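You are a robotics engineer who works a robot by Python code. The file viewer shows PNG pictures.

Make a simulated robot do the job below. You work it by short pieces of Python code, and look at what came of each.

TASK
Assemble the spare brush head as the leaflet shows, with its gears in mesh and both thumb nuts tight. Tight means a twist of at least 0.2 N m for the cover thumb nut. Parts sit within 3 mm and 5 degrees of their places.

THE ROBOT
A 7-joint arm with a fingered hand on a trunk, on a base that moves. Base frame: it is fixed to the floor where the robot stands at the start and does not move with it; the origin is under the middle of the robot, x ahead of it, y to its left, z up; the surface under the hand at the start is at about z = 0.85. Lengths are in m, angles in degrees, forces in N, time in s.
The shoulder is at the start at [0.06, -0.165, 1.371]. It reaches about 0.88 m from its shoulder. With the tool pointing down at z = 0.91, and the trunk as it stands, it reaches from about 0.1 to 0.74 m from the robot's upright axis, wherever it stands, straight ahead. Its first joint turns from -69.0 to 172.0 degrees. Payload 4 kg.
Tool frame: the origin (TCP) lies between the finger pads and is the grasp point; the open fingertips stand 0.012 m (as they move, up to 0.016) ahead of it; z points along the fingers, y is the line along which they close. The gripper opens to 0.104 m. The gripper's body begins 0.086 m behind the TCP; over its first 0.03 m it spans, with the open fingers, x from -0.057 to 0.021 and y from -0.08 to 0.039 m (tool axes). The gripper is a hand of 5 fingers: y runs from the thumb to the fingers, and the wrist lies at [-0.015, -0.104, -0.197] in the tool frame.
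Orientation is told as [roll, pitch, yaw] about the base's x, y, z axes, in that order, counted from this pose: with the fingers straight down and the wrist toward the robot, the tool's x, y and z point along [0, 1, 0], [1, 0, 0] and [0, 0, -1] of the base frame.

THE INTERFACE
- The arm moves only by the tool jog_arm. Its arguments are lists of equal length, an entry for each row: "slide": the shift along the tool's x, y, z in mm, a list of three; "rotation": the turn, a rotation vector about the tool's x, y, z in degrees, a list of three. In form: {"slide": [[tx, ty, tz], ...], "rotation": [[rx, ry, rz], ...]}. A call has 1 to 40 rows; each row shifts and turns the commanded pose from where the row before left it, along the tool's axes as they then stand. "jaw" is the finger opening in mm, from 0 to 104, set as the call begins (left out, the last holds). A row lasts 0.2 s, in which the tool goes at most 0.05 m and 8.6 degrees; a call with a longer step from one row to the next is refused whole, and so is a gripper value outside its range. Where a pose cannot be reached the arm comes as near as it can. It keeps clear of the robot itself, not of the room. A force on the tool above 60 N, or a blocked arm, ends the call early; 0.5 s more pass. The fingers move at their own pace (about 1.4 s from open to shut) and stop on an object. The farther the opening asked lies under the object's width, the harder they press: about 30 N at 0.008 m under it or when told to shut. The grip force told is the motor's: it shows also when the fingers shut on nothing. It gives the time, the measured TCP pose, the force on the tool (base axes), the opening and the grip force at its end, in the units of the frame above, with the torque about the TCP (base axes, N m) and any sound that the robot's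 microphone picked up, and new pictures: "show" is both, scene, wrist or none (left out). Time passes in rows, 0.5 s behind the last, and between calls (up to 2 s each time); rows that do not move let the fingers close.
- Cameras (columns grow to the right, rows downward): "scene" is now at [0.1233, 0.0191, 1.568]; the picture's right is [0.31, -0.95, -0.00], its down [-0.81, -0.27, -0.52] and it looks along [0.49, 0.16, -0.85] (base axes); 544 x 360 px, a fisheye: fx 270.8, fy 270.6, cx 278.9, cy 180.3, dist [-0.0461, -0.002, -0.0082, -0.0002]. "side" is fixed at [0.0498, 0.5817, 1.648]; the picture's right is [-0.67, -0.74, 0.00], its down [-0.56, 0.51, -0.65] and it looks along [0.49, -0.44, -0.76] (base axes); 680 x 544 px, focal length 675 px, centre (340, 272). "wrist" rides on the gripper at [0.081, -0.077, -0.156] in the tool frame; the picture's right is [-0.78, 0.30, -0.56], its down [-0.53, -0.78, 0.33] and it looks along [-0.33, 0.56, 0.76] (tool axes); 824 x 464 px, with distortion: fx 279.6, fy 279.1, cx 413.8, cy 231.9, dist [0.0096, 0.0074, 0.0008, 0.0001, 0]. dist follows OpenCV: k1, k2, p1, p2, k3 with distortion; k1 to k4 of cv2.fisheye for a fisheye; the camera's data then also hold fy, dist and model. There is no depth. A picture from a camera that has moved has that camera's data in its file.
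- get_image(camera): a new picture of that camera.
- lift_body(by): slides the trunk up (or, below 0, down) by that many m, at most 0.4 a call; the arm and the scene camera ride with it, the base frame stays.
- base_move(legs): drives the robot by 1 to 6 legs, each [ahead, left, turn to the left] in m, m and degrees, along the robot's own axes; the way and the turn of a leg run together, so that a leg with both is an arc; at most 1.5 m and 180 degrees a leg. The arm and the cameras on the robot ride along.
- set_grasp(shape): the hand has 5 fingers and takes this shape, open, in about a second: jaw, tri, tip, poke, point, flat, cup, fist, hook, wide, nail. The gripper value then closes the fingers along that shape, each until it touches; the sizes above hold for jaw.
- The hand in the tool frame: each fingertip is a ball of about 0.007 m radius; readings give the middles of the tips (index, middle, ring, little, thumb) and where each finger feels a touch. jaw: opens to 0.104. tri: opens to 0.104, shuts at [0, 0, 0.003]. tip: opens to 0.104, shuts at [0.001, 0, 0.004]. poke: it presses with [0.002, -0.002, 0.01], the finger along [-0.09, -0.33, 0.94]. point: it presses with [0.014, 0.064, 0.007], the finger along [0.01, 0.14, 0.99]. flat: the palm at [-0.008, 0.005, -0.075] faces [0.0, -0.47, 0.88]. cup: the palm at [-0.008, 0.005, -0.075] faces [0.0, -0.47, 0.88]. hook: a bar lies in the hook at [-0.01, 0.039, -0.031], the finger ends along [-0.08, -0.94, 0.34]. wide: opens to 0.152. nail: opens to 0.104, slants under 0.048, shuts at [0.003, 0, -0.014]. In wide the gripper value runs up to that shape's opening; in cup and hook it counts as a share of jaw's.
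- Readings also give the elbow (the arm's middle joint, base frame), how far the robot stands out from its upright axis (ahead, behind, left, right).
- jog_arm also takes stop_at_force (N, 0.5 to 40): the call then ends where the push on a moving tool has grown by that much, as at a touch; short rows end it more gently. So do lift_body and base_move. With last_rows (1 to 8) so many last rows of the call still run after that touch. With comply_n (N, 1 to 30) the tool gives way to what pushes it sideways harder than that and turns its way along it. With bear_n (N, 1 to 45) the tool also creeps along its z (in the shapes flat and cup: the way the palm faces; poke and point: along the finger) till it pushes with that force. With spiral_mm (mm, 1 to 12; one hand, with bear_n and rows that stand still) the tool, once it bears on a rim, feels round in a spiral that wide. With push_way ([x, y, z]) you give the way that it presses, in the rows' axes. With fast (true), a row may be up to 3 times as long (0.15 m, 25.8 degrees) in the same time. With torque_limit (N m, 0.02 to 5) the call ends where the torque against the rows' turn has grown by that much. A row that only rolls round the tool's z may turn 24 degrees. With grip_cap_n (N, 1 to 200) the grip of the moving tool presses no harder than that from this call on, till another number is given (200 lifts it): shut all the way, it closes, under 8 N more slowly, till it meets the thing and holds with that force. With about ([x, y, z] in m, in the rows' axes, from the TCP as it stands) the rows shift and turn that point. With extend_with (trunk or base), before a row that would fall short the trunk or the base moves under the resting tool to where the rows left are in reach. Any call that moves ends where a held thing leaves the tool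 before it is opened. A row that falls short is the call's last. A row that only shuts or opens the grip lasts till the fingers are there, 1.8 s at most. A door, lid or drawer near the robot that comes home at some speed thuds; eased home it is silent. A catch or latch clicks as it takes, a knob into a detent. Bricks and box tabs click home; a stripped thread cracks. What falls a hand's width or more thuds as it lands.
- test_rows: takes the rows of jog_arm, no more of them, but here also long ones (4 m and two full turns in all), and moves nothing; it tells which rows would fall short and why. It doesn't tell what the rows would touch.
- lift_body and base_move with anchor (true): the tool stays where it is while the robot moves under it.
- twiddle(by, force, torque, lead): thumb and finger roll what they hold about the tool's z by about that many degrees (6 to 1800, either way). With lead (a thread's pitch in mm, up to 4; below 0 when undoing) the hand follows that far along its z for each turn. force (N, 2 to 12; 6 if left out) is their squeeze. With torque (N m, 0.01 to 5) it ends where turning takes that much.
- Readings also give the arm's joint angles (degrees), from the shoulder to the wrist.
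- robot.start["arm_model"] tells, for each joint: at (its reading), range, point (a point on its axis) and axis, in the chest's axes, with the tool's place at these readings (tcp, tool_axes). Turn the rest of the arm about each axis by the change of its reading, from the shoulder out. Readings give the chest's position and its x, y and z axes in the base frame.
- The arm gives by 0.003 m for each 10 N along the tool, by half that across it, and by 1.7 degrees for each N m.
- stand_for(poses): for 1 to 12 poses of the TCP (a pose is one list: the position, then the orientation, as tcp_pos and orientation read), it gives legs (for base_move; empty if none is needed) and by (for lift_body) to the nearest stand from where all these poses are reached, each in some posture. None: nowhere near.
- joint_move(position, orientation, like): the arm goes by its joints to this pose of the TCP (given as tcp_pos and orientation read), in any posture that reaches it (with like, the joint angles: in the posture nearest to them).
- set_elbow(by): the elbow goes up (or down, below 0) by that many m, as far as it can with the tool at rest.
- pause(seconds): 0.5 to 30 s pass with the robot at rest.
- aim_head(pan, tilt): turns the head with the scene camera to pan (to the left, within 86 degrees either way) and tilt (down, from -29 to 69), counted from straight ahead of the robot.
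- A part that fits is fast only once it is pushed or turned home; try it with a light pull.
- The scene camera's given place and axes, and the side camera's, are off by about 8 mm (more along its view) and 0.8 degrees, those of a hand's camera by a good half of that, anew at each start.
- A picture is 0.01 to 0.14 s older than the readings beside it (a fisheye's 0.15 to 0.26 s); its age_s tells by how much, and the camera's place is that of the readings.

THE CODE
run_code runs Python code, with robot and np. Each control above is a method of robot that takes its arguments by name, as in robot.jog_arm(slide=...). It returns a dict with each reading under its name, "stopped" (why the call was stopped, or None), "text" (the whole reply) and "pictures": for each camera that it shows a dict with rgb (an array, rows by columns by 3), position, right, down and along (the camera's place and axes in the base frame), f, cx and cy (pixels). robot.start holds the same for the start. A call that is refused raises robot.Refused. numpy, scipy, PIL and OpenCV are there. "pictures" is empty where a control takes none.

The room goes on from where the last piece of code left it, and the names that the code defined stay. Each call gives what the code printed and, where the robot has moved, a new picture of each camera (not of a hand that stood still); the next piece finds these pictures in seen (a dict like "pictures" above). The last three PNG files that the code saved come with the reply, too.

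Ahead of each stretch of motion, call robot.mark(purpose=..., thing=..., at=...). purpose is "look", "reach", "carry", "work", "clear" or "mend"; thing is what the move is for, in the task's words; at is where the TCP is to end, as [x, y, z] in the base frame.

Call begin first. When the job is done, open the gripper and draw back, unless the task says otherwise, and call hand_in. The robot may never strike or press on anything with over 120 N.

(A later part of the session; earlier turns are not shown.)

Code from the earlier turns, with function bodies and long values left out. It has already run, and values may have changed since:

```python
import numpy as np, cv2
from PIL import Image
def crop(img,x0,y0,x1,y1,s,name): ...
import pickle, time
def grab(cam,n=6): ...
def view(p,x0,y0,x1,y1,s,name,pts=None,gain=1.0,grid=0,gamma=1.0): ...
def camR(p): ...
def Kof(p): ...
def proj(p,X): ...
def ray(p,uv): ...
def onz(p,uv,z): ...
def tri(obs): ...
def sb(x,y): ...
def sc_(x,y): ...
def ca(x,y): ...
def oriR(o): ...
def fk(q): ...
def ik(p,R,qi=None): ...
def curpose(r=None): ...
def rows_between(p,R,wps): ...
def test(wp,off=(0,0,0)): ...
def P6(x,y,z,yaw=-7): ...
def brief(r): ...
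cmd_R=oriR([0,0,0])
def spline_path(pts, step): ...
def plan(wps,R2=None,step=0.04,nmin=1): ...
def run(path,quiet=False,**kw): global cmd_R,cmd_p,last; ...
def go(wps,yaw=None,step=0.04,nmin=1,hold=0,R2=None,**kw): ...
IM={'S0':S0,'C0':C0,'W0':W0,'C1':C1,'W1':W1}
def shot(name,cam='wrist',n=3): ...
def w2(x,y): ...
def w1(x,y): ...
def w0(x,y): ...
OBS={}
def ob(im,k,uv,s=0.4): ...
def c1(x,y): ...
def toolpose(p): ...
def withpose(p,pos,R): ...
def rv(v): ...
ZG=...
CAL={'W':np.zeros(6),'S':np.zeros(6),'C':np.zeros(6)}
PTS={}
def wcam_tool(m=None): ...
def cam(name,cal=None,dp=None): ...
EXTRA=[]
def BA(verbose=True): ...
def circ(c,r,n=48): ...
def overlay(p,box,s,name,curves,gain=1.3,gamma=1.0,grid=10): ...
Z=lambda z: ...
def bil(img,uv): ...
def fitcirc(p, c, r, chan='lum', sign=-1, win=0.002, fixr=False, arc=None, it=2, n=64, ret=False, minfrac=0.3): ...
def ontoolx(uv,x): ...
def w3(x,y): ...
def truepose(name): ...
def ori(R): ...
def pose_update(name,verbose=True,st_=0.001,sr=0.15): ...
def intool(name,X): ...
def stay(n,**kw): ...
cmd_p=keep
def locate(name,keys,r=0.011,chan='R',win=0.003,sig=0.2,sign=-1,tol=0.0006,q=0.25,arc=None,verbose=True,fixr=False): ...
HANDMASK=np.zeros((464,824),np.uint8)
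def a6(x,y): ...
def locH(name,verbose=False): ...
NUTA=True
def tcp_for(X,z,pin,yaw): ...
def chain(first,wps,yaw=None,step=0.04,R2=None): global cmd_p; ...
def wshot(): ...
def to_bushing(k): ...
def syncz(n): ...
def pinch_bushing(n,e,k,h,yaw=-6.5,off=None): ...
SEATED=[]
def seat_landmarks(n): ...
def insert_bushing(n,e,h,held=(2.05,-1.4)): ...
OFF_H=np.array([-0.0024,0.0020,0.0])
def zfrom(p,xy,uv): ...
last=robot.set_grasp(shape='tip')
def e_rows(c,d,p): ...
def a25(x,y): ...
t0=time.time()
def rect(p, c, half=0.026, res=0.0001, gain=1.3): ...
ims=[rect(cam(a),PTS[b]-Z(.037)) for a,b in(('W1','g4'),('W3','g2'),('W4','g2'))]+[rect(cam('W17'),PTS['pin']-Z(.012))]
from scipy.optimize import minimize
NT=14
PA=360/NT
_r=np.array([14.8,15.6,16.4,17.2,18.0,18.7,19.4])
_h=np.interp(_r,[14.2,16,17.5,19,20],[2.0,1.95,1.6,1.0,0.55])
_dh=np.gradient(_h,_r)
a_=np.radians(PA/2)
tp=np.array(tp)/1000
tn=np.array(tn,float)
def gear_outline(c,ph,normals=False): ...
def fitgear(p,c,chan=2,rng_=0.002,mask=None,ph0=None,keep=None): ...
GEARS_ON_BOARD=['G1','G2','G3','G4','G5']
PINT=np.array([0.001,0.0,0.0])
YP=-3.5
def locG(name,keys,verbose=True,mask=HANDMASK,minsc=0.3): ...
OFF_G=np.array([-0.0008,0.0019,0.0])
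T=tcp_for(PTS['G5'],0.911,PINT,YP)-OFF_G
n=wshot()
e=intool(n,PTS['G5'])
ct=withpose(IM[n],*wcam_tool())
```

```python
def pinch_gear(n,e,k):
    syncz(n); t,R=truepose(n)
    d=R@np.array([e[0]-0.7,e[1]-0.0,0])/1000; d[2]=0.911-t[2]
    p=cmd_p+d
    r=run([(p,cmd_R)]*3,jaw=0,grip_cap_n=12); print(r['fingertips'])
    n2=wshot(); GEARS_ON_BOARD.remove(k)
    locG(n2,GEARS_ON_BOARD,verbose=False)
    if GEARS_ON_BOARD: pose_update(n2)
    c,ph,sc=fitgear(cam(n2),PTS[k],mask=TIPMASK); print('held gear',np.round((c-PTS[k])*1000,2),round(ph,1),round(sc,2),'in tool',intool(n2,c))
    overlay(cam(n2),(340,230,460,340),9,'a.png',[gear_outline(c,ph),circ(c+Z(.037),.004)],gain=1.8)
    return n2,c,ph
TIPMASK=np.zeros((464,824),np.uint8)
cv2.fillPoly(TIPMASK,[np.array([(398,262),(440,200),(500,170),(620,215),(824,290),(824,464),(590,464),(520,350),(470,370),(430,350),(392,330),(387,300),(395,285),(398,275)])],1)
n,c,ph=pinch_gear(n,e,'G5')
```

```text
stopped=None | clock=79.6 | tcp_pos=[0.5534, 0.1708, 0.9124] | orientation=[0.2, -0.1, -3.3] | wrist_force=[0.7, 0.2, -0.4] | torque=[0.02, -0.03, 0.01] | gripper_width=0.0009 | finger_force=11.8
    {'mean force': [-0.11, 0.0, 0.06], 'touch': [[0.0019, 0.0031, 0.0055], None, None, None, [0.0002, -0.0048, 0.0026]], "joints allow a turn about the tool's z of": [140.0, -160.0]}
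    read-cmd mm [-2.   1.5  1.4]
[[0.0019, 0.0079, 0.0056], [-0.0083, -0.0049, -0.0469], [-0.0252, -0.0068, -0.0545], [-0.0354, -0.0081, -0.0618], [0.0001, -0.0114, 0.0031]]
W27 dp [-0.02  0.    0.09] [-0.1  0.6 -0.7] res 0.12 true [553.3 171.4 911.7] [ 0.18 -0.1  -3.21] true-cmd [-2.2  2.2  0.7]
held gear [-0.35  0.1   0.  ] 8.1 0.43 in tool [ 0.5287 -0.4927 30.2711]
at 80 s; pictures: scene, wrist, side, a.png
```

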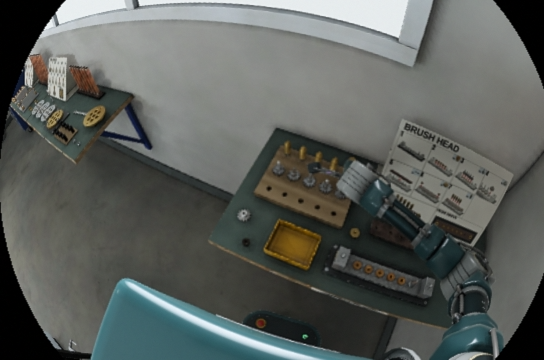

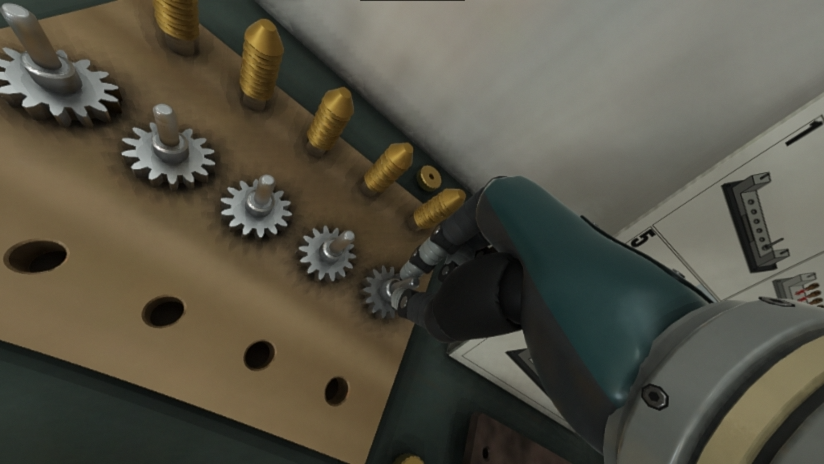

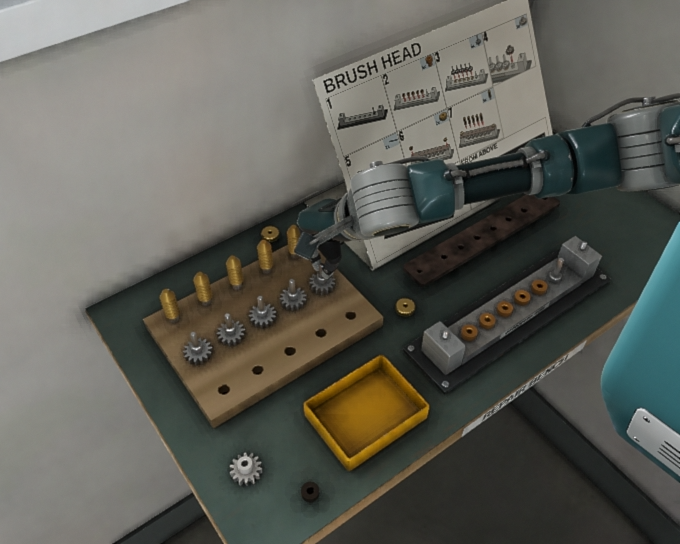

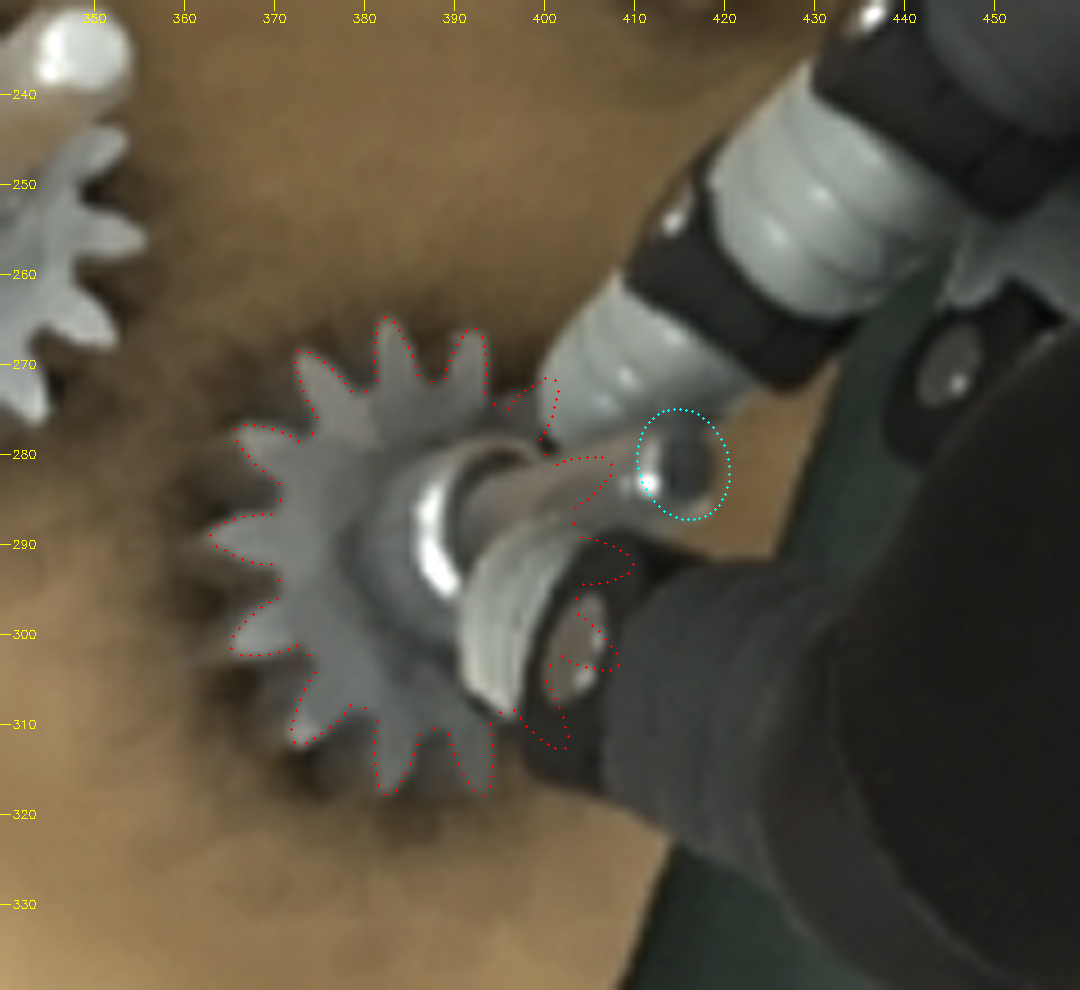

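```python
PHI=np.degrees(np.arctan2(*(PTS['h5']-PTS['h1'])[[1,0]]))
SUM=(2*PHI+PA/2)%PA; print(PHI,SUM)
def wrapP(a): return (a+PA/2)%PA-PA/2
PLACED=[]
def locH2(n,verbose=False):
    free=[k for k in SEATED if 'P'+k[1] not in PLACED]
    locate(n,['scr0','scr1','scr2'],r=0.0045,chan='lum',win=0.002,tol=0.0003,q=0.16,sig=0.3,verbose=verbose)
    if NUTA: locate(n,['nutA'],r=0.014,win=0.002,tol=.0005,sig=.35,q=.3,verbose=verbose)
    return pose_update(n)
def held_gear(n,zt=0.0303,verbose=True):
    t,R=truepose(n); c0=t+R@np.array([0.0005,-0.0005,zt])
    c,ph,sc=fitgear(cam(n),c0,chan=3,mask=TIPMASK,rng_=0.002)
    if verbose: print('held gear in tool',intool(n,c),'phase',round(ph,1),'score',round(sc,2))
    return c,ph
def carry_gear(n,c,ph,i,want,hover=0.028):
    syncz(n); t,R=truepose(n); g=intool(n,c)/1000
    dy=wrapP(want-ph); yaw=ori(cmd_R)[2]+dy; print('turn',round(dy,1),'yaw',round(yaw,1))
    T=tcp_for(PTS['k%d'%i],PTS['k%d'%i][2]+g[2]+0.010+hover,g,yaw)-OFF_H
    robot.mark(purpose='carry',thing='gear spindle',at=(T-[0,0,hover]).tolist())
    first=[(cmd_p+[0,0,z],cmd_R) for z in (0.006,0.015,0.027)]
    up=cmd_p.copy(); up[2]=0.988; mid=T.copy(); mid[2]=0.988
    r=run(chain(first,[up,mid,T],yaw=yaw,step=0.036))
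    n3=wshot(); locH2(n3,True); c,ph=held_gear(n3,g[2]); print('bushing in tool',intool(n3,PTS['k%d'%i]))
    return n3,c,ph
OFF_H=np.array([-0.0016,0.0022,0.0])
n,c,ph=carry_gear(n,c,ph,1,SUM/2)
overlay(cam(n),(330,230,450,340),9,'a.png',[gear_outline(c,ph),circ(c+Z(.037),.003),circ(PTS['k1'],.011),circ(c-Z(.028),.004)],gain=1.8)
shot('Sx','side',4); overlay(cam('Sx'),(430,270,510,350),12,'b.png',[gear_outline(c,ph),circ(c-Z(.028),.004),circ(PTS['k1'],.011)],gain=1.8)
```

```text
-95.77442980620076 1.3082832447413537
turn -7.5 yaw -11.0
stopped=None | clock=82.9 | tcp_pos=[0.3468, 0.0787, 0.9487] | orientation=[0.1, 0.1, -11.0] | wrist_force=[-0.6, -0.4, -0.4] | torque=[0.0, -0.01, -0.02] | gripper_width=0.0001 | finger_force=12.5
    {"joints allow a turn about the tool's z of": [30.0, -300.0]}
    read-cmd mm [-2.8  2.4 -0.5]
W28 scr0 [-0.12 -0.19] 4.33 0.13 64 
W28 scr1 [-0.2  -0.07] 4.48 0.07 64 
W28 scr2 [-0.7   0.11] 4.67 0.26 64 REJ
W28 nutA [-0.16 -0.23] 13.96 0.18 64 
W28 dp [ 0.   -0.    0.03] [ 0.2  0.1 -0.1] res 0.07 true [347.   78.8 948.6] [  0.1    0.1  -10.97] true-cmd [-2.6  2.5 -0.6]
held gear in tool [-2.4402 -0.7764 30.2665] phase 6.1 score 0.06
bushing in tool [ 0.271   0.6507 67.6785]
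at 88 s; pictures: scene, wrist, side, a.png, b.png
```

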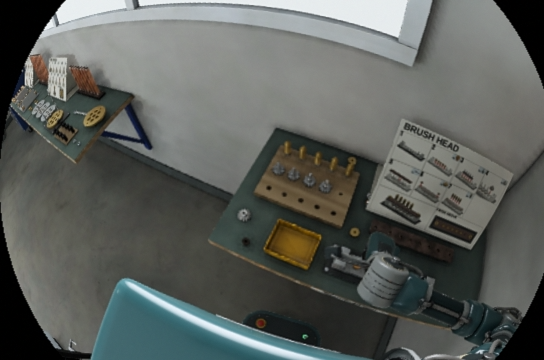

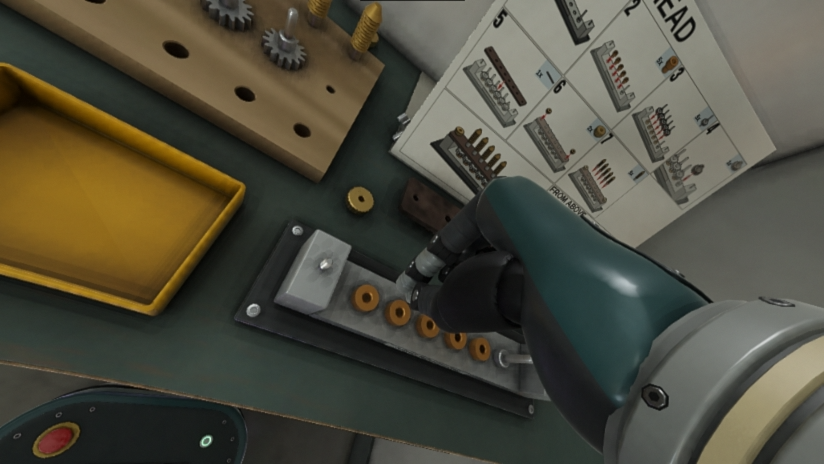

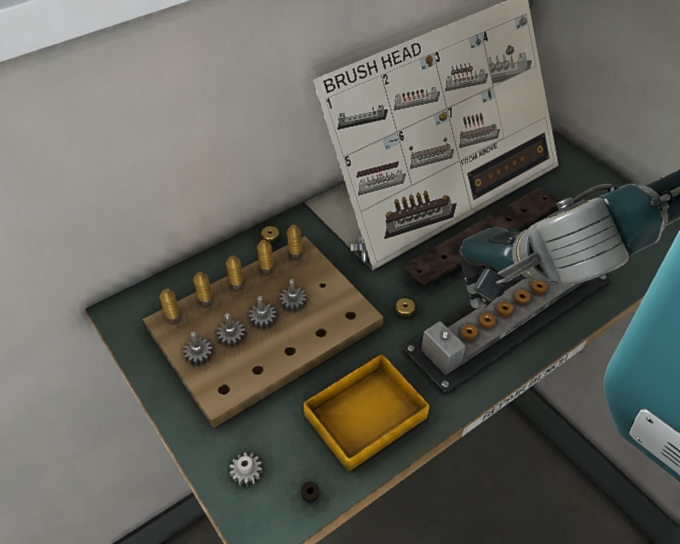

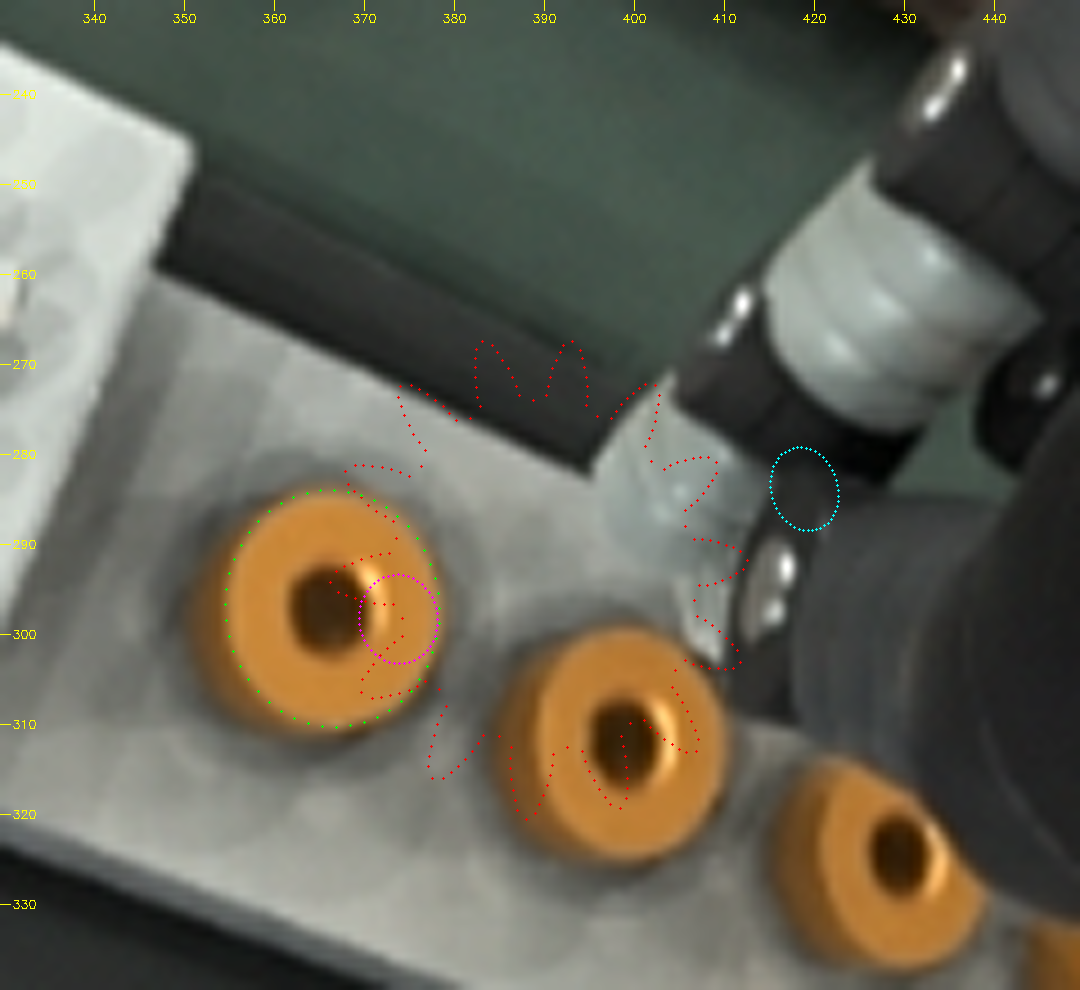

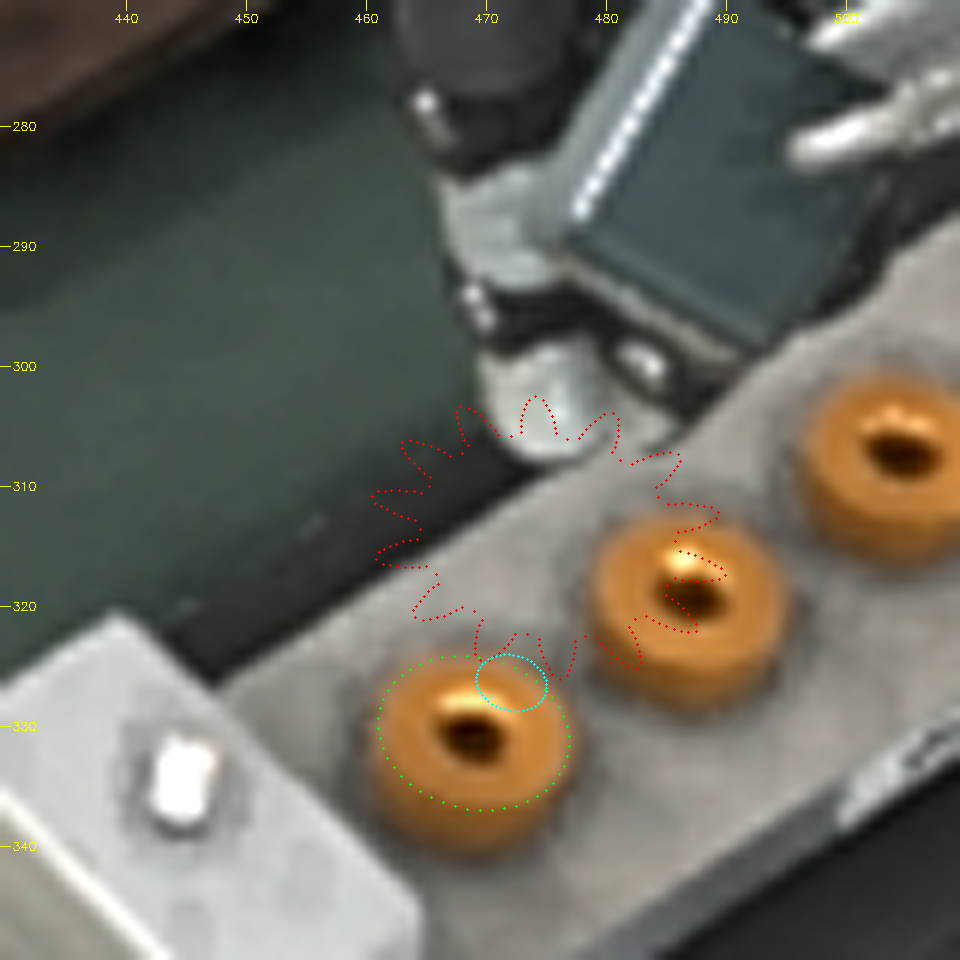

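```python
print(last['text'])
Sm=shot('Sm','side',8); Cm=shot('Cm','scene',6); Wm=IM[n]
view(Sm,290,180,410,290,10,'a.png',gain=1.7,grid=10)
view(Wm,350,50,470,180,9,'b.png',gain=1.9,grid=10)
view(Cm,335,150,415,230,12,'c.png',gain=1.6,grid=10)
```

```text
clock: 82.9
tcp_pos: [0.3468, 0.0787, 0.9487]
orientation: [0.1, 0.1, -11.0]
wrist_force: [-0.6, -0.4, -0.4]
torque: [0.0, -0.01, -0.02]
gripper_width: 0.0001
finger_force: 12.5
shape: tip
fingertips: [[0.0034, -0.0023, 0.0016], [-0.0093, -0.004, -0.048], [-0.0253, -0.0072, -0.0558], [-0.0365, -0.009, -0.0619], [-0.0067, -0.0034, 0.0013]]
joint angles: [25.3, 54.3, -75.0, 134.9, 0.1, -86.4, 90.0]
elbow: [0.1559, -0.2234, 1.179]
joints allow a turn about the tool's z of: [30.0, -300.0]
trunk travel left (down, up): [-0.867, 0.043]
robot x, y, heading: [-0.0033, 0.2101, 0.2]
stands out: [0.391, 0.24, 0.24, 0.502]
chest position: [0.0027, 0.2048, 1.3698]
chest axes: [[1.0, -0.0001, -0.0013], [0.0001, 1.0, 0.0027], [0.0013, -0.0027, 1.0]]
head pan, tilt: [18.2, 58.7]
at 97 s; pictures: a.png, b.png, c.png
```

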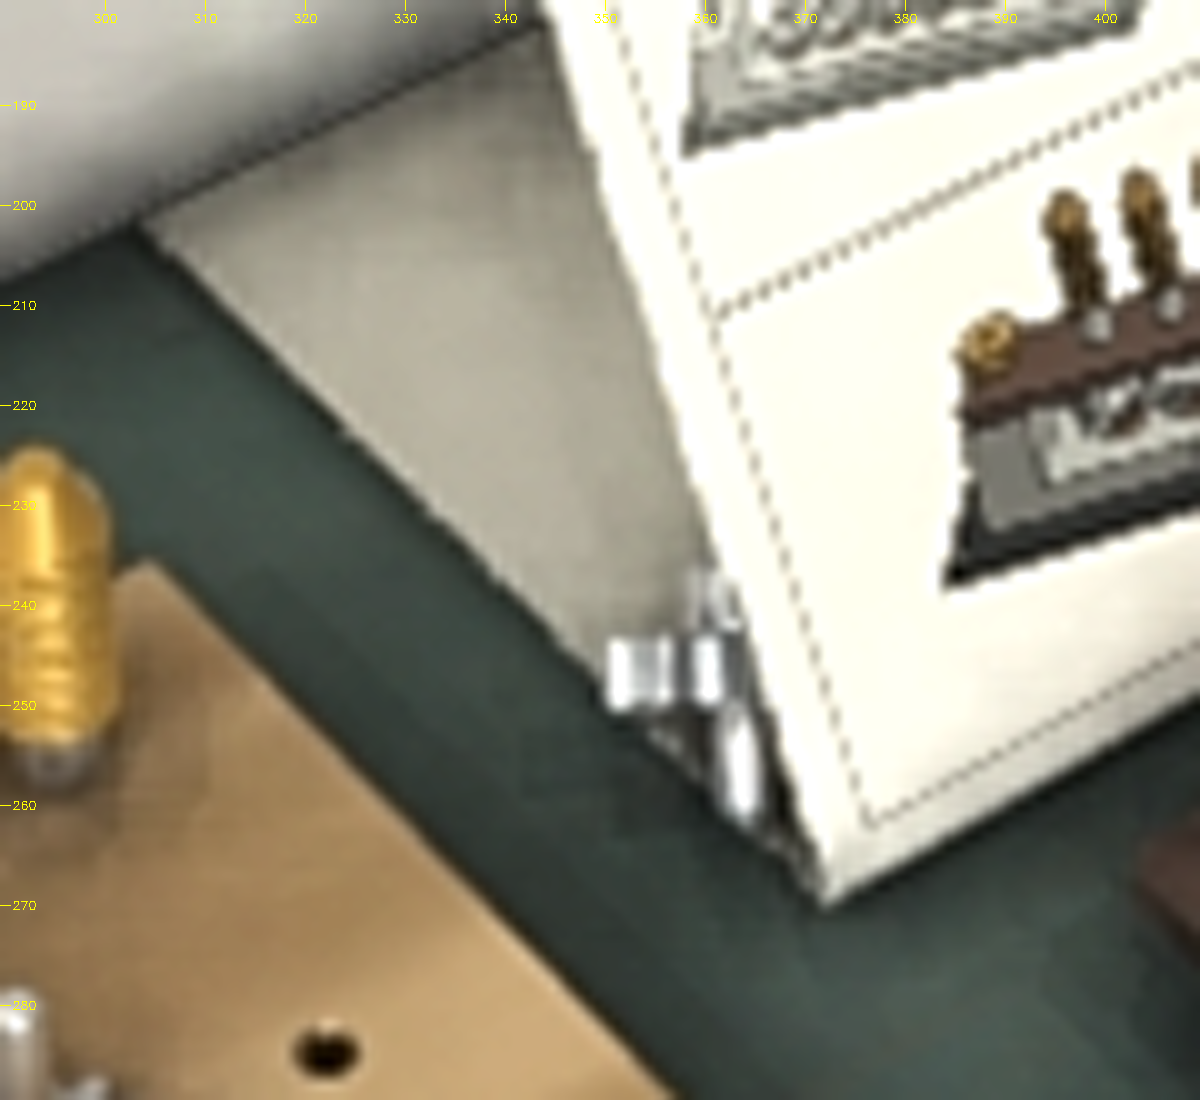

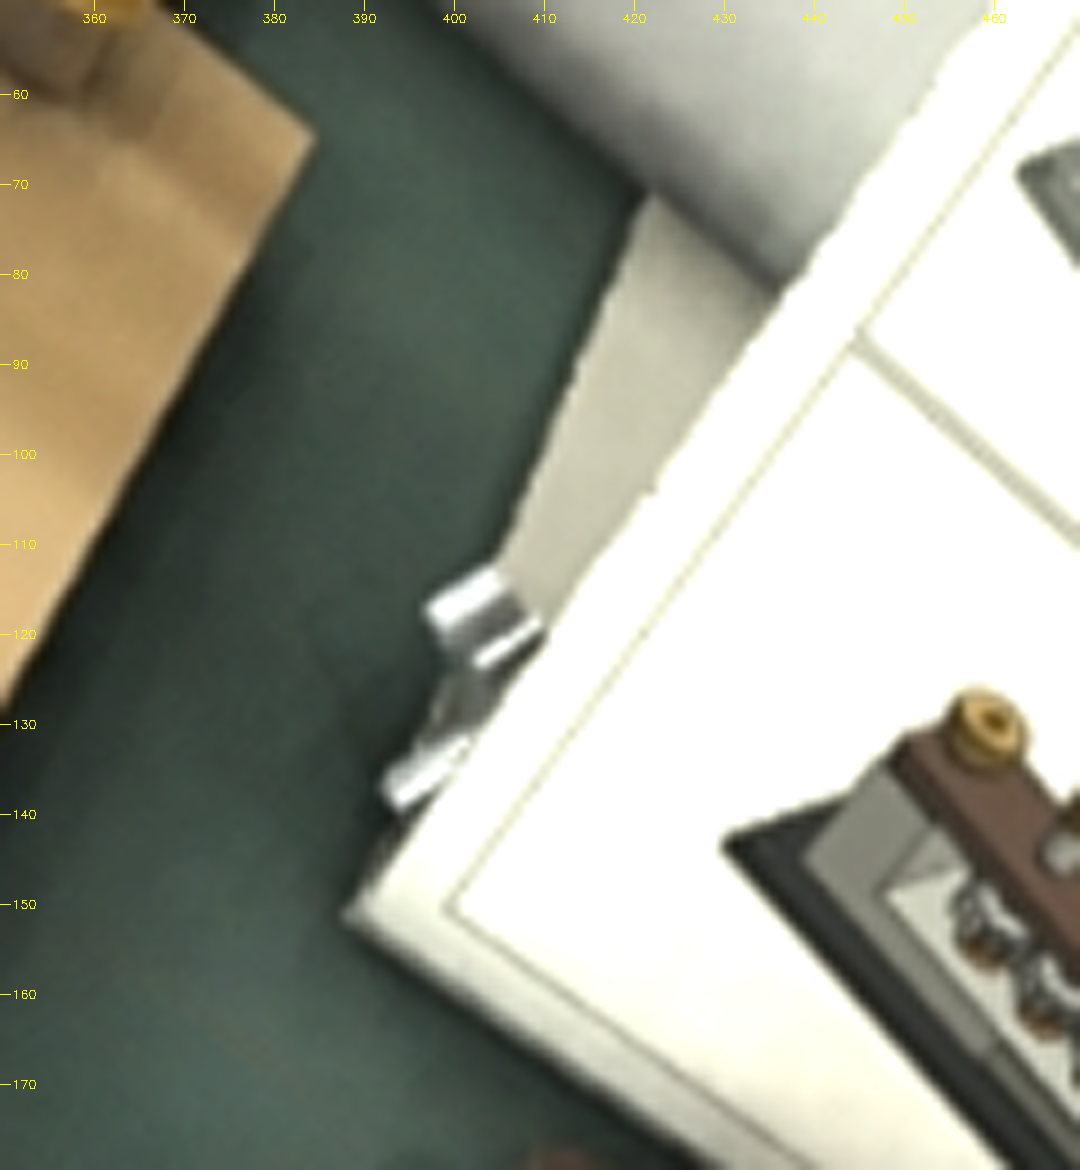

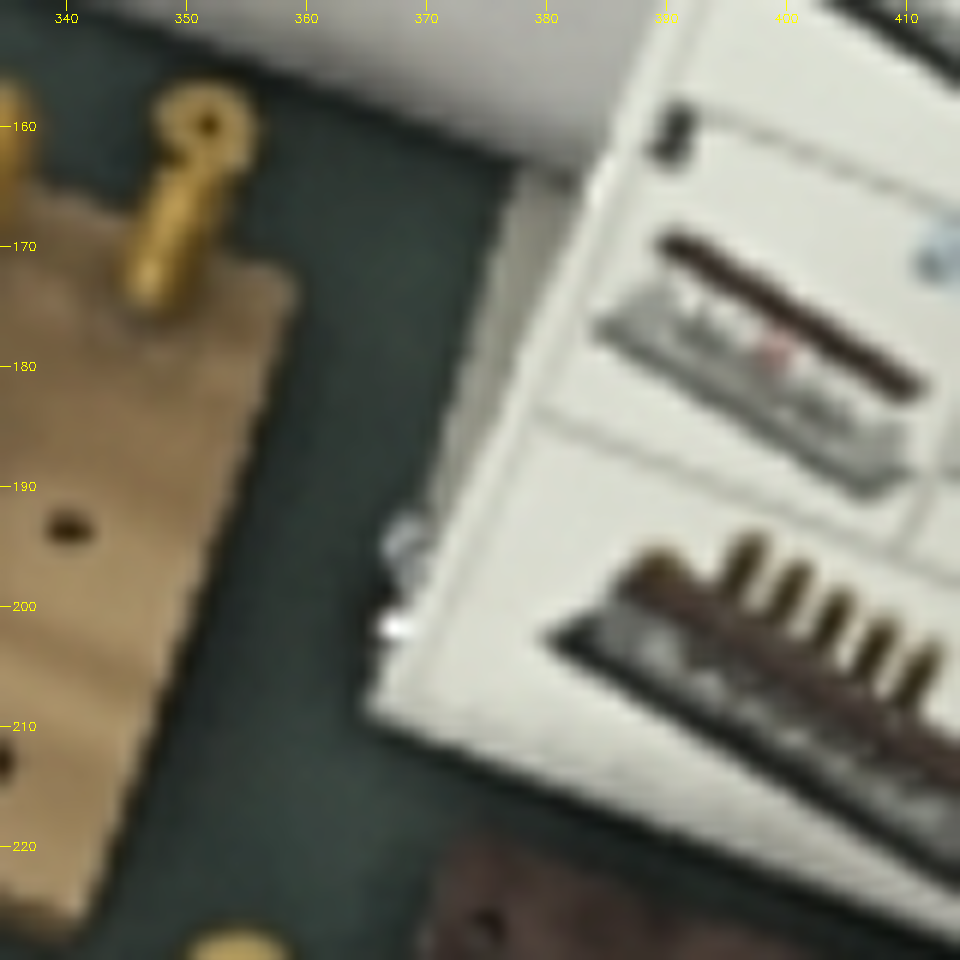

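```python
Sm2=shot('Sm2','side',2)
print('change',np.abs(Sm2['f32'][230:270,345:375]-Sm['f32'][230:270,345:375]).mean(),np.abs(Sm2['f32'][130:170,345:375]-Sm['f32'][130:170,345:375]).mean())
cS,cW,cC=cam('Sm'),cam(n),cam('Cm')
print('shaft end',tri([(cS,np.array([364,260.3])),(cW,np.array([393.0,138]))]))
print('shaft root',tri([(cS,np.array([362.8,250.5])),(cW,np.array([401,132.5]))]))
print('tooth near',tri([(cS,np.array([350.7,250.3])),(cW,np.array([396.8,117.5]))]))
print('tooth far',tri([(cS,np.array([350.5,243.5])),(cW,np.array([403.8,112.7]))]))
print('base back corner',tri([(cS,np.array([303.5,202])),(cW,np.array([421.5,70.5]))]))
print('leaf BL',tri([(cS,np.array([372,269.7])),(cW,np.array([387.5,151]))]),PTS['leafBL'],PTS['leafTL'],PTS['boardBR'])
print('board FR top',tri([(cS,sb(1519,640)),(cW,np.array([322.5,174]))]))
```

```text
change 0.48788196 0.49319443
shaft end (array([0.5555, 0.0838, 0.8576]), [array([-0. ,  0.2]), array([ 0.2, -0.1])])
shaft root (array([0.5674, 0.0759, 0.863 ]), [array([-0.3,  1. ]), array([ 1.2, -0.3])])
tooth near (array([0.5793, 0.09  , 0.8673]), [array([ 0.1, -0.4]), array([-0.5,  0.1])])
tooth far (array([0.585 , 0.0853, 0.875 ]), [array([ 0.1, -0.3]), array([-0.4,  0.1])])
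base back corner (array([0.7255, 0.0652, 0.8526]), [array([ 0.2, -0.3]), array([-0.4,  0. ])])
leaf BL (array([0.5361, 0.0847, 0.8525]), [array([-0. ,  0.1]), array([ 0.2, -0.1])]) [0.5362 0.084  0.8531] [0.6855 0.067  1.1143] [0.6486 0.1258 0.8709]
board FR top (array([0.449 , 0.1469, 0.8723]), [array([0.2, 0.8]), array([ 0.9, -0.9])])
at 99 s; pictures: none, as the robot has not moved
```

```python
def frame_from_axis(ax):
    ax=np.array(ax,float); ax/=np.linalg.norm(ax); e1=np.cross([0,0,1.],ax)
    if np.linalg.norm(e1)<1e-6: e1=np.array([1.,0,0])
    e1/=np.linalg.norm(e1); return np.c_[e1,np.cross(ax,e1),ax]
LS=0.017
def gear_faces(cb,ax,ph=0):
    Rm=frame_from_axis(ax); faces=[]
    prof=[]
    for k in range(NT):
        for r_,h_ in[(14.2,-2.0),(17.5,-1.6),(20,-.55),(20,.55),(17.5,1.6),(14.2,2.0)]:
            a=np.radians(ph+k*PA)+np.arcsin(h_/r_); prof.append((r_*np.cos(a)/1000,r_*np.sin(a)/1000))
    def prism(pr,z0,z1,col):
        pr=np.array(pr); A=np.c_[pr,np.full(len(pr),z0)]@Rm.T+cb; B=np.c_[pr,np.full(len(pr),z1)]@Rm.T+cb
        faces.append((A[::-1],col)); faces.append((B,col))
        for i in range(len(pr)):
            j=(i+1)%len(pr); faces.append((np.array([A[i],A[j],B[j],B[i]]),col))
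    cc=lambda r:circ([0,0,0],r,16)[:,:2]
    prism(prof,0,0.010,(170,170,180)); prism(cc(.004),-LS,0,(255,120,120)); prism(cc(.0075),.010,.020,(120,255,120)); prism(cc(.004),.020,.047,(120,120,255))
    return faces
LBL=np.array([0.5361,0.0845,0.8528]); LTL=PTS['leafTL']; LBR=PTS['leafBR']
def render(p,faces,box,s,panel=True):
    x0,y0,x1,y1=box; Wd,H=(x1-x0)*s,(y1-y0)*s
    img=np.zeros((H,Wd,3),np.uint8); zb=np.full((H,Wd),9.0)
    gx,gy=np.meshgrid((np.arange(Wd)+.5)/s-.5+x0,(np.arange(H)+.5)/s-.5+y0); D=ray(p,np.c_[gx.ravel(),gy.ravel()]).reshape(H,Wd,3)
    fs=list(faces)
    if panel:
        dv=(LBR-LBL)*0.2; du=(LTL-LBL)*0.45
        fs.append((np.array([LBL+du*t for t in np.linspace(0,1,8)]+[LBL+du+dv]+[LBL+dv*t for t in np.linspace(1,0,8)]),(250,250,220)))
    for V,col in fs:
        nrm=np.sum(np.cross(V-V.mean(0),np.roll(V,-1,0)-V.mean(0)),0); nrm/=np.linalg.norm(nrm)+1e-15
        uv=(proj(p,V)-[x0,y0]+.5)*s; m=np.zeros((H,Wd),np.uint8); cv2.fillPoly(m,[np.round(uv).astype(np.int32)],1); m=m>0
        if not m.any(): continue
        t=((V[0]-p['position'])@nrm)/(D[m]@nrm+1e-12); upd=t<zb[m]; idx=np.where(m); idx=(idx[0][upd],idx[1][upd])
        zb[idx]=t[upd]; img[idx]=np.clip(np.array(col)*(0.45+0.55*abs(nrm@np.array([-.3,.3,.9]))),0,255)
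    return img
def compare(cb,ax,ph,views,name):
    rows=[]
    for p,box,s in views:
        a=view(p,*box,s,None,gain=1.6,grid=10); b=render(p,gear_faces(cb,ax,ph),box,s)
        rows.append(np.hstack([a,b,(0.6*a+0.4*b).astype(np.uint8)]))
    Image.fromarray(np.vstack(rows)).save(name)
VW=[(cS,(335,225,385,275),10),(cW,(380,102,430,152),10)]
compare(np.array([.5645,.0764,.8690]),[.53,-.44,.72],0,VW,'a.png')
```

```text
at 99 s; pictures: a.png
```

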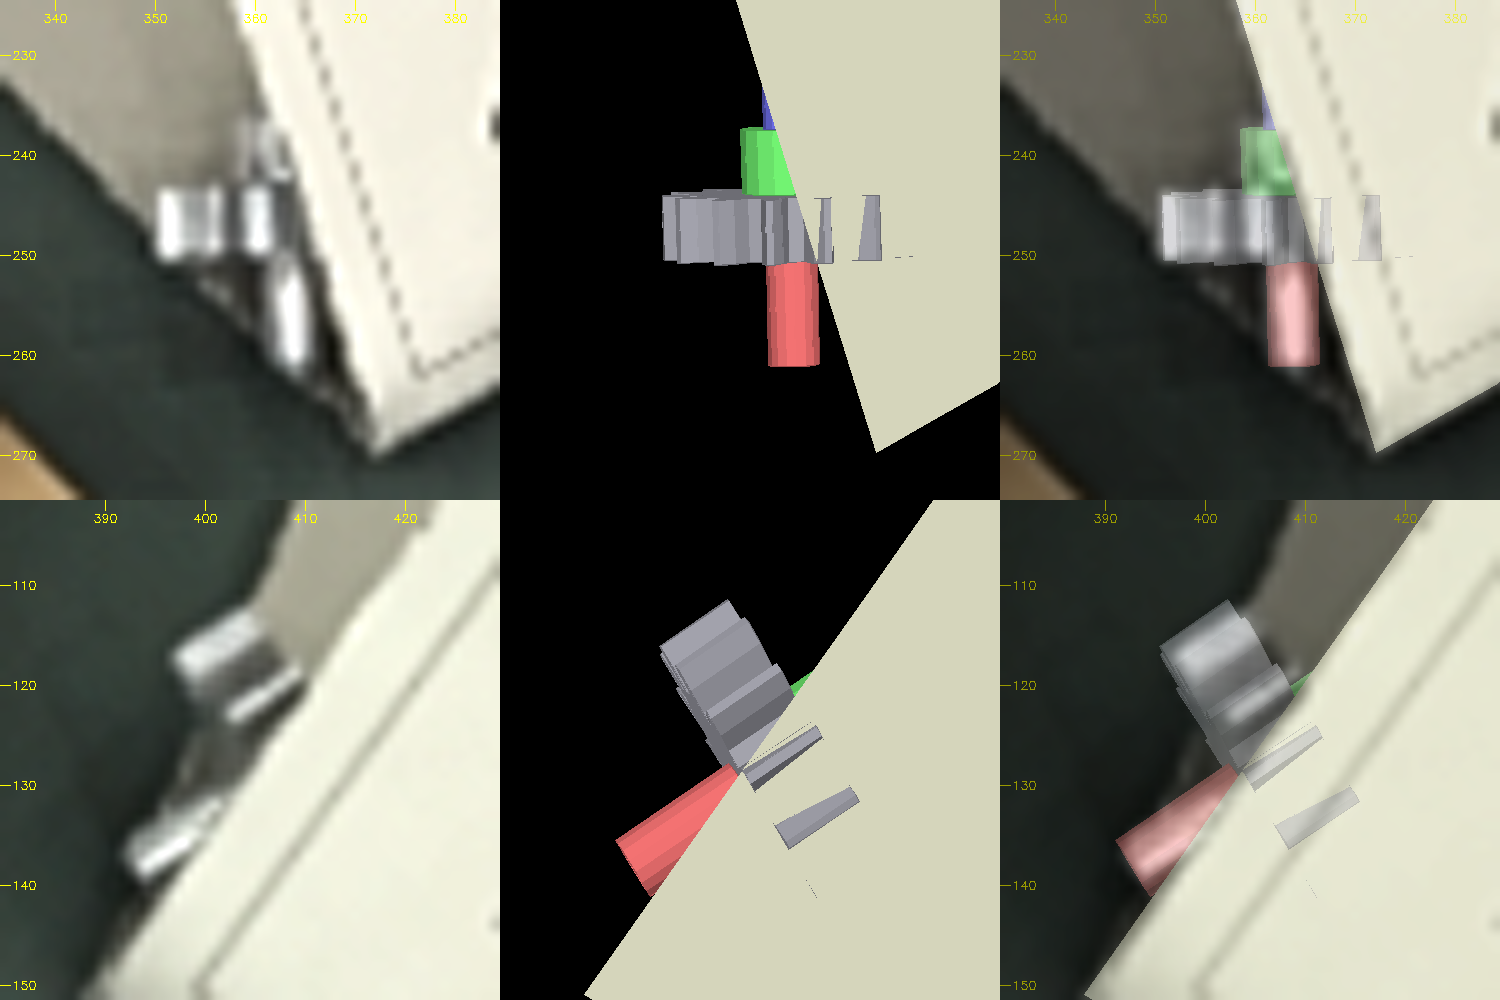

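```python
robot.mark(purpose='reach',thing='gear spindle',at=[0.558,0.224,0.893])
last=robot.set_grasp(shape='tri'); print(last['fingertips'],last['gripper_width'])
T=tcp_for(PTS['G4'],0.945,[0,0,0],YP)-np.array([-0.002,0.002,0])
go([[0.45,0.17,0.975],np.r_[T[:2],0.965],T],yaw=YP,jaw=32)
n=wshot(); locG(n,GEARS_ON_BOARD); pose_update(n); e=intool(n,PTS['G4']); print(e,last['fingertips'],last['joint angles'])
ct=withpose(IM[n],*wcam_tool())
view(IM[n],330,170,560,400,5,'a.png',gain=1.6,grid=10,pts=proj(ct,last['fingertips']))
```

```text
[[0.0077, 0.0518, 0.0051], [-0.0088, 0.0522, 0.0049], [-0.0253, -0.0072, -0.0558], [-0.0377, -0.0078, -0.0614], [-0.0001, -0.0577, 0.0017]] 0.0948
stopped=None | clock=103.3 | tcp_pos=[0.5561, 0.2242, 0.9451] | orientation=[0.2, 0.1, -3.6] | wrist_force=[0.3, -0.5, 0.1] | torque=[0.0, 0.0, -0.01] | gripper_width=0.0321 | finger_force=0.0
    {"joints allow a turn about the tool's z of": [130.0, -160.0]}
    read-cmd mm [-4.3  2.5  0.1]
W29 G1 [-1.11  0.52] phase 6.8 score 0.87
W29 G2 [-1.2   0.48] phase 7.0 score 0.88
W29 G3 [-1.39  0.34] phase 6.8 score 0.87
W29 G4 [-1.56  0.27] phase 6.8 score 0.66
W29 dp [-0.05 -0.02  0.09] [ 1.5 -0.4 -0.3] res 0.13 true [557.6 223.8 944.8] [ 0.15  0.07 -3.51] true-cmd [-2.8  2.2 -0.2]
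[-0.2973  0.9173 63.3822] [[0.0075, 0.0226, 0.0045], [-0.0088, 0.0225, 0.0037], [-0.0247, -0.007, -0.0545], [-0.0366, -0.0084, -0.062], [0.0005, -0.0239, 0.003]] [45.8, 21.8, -71.4, 93.1, 14.8, -77.5, 71.2]
at 103 s; pictures: scene, wrist, side, a.png
```

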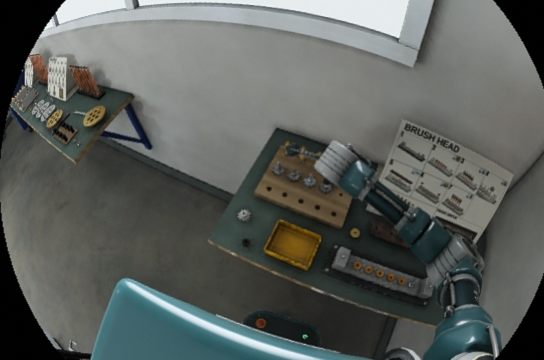

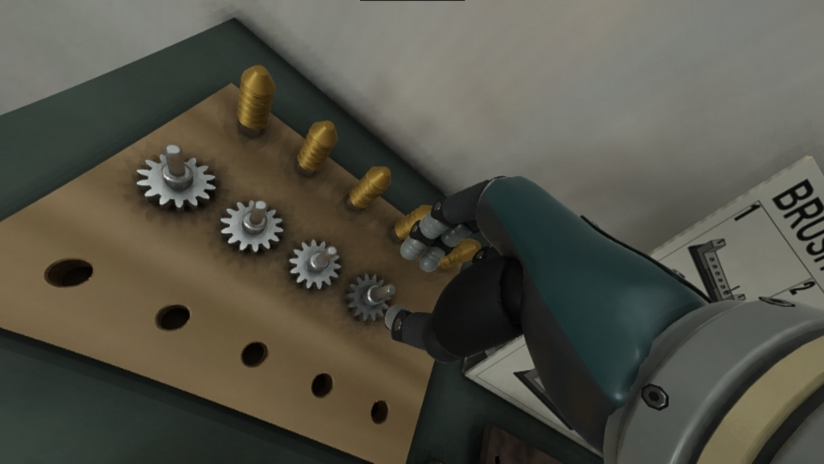

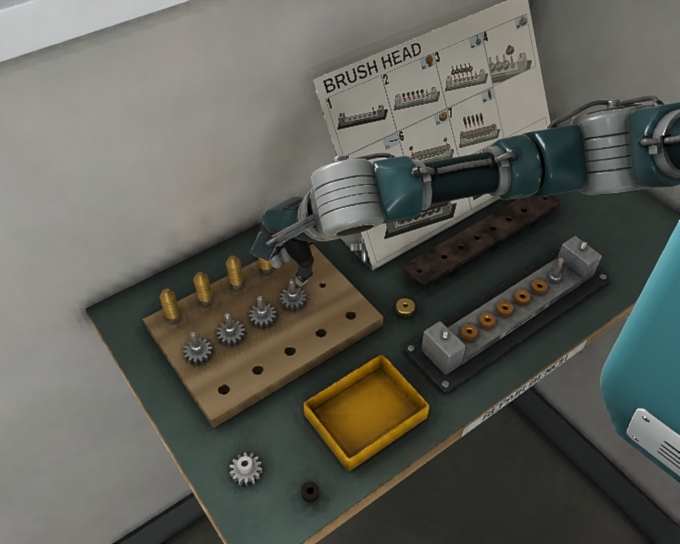

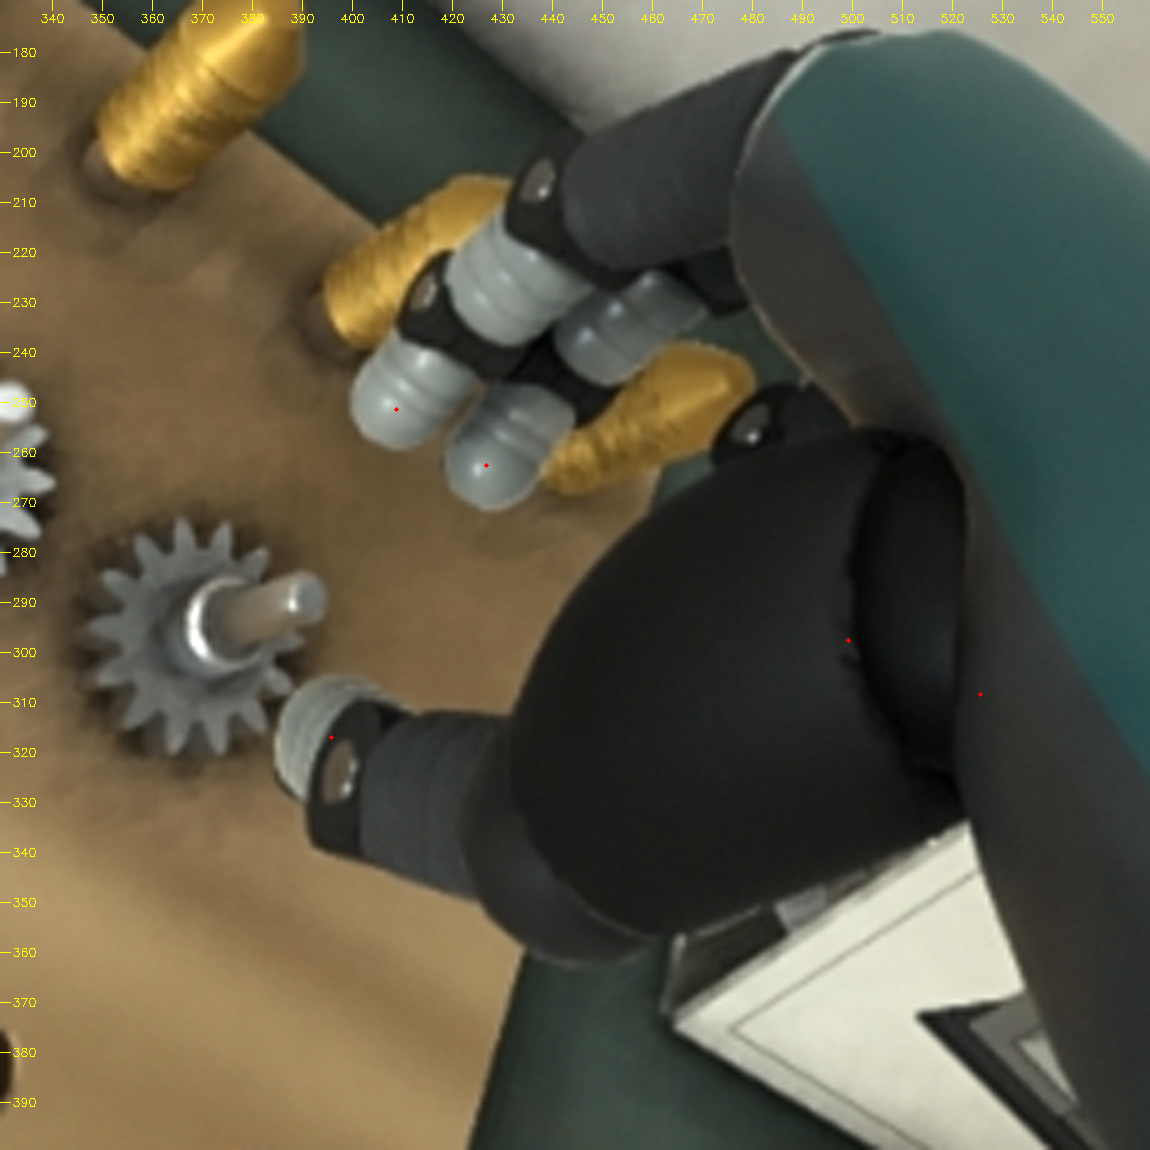

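```python
PIN3=np.array([-0.0005,0.0005,0])
syncz(n); t,R=truepose(n)
d=R@np.array([e[0]-PIN3[0]*1000,e[1]-PIN3[1]*1000,0])/1000; d[2]=0.8938-t[2]
go([cmd_p+d],jaw=23,step=0.02,nmin=4)
n=wshot(); locG(n,GEARS_ON_BOARD[:-1]); pose_update(n); e=intool(n,PTS['G4']); print(e,last['fingertips'],last.get('touch'))
view(IM[n],340,220,470,350,8,'a.png',gain=1.8,grid=10,pts=proj(ct,last['fingertips']))
```

```text
stopped=None | clock=104.5 | tcp_pos=[0.5601, 0.2231, 0.8945] | orientation=[0.2, 0.1, -3.6] | wrist_force=[1.1, -0.2, 0.6] | torque=[-0.01, -0.01, 0.02] | gripper_width=0.0219 | finger_force=0.0
    {"joints allow a turn about the tool's z of": [110.0, -140.0]}
    read-cmd mm [-0.8  1.3  0.7]
W30 G1 [2.47 0.14] phase 7.0 score 0.86
W30 G2 [ 2.38 -0.22] phase 6.9 score 0.86
W30 G3 [ 2.2  -0.54] phase 6.7 score 0.86
W30 dp [-0.05  0.01  0.07] [-1.7  0.3 -1. ] res 0.05 true [558.4 223.4 893.5] [ 0.15  0.11 -3.53] true-cmd [-2.5  1.6 -0.3]
[ 0.1926  0.0421 12.0573] [[0.0082, 0.0181, 0.0038], [-0.0088, 0.0176, 0.0035], [-0.0247, -0.007, -0.0545], [-0.0367, -0.0084, -0.0617], [0.0, -0.0208, 0.0031]] None
at 104 s; pictures: scene, wrist, side, a.png
```

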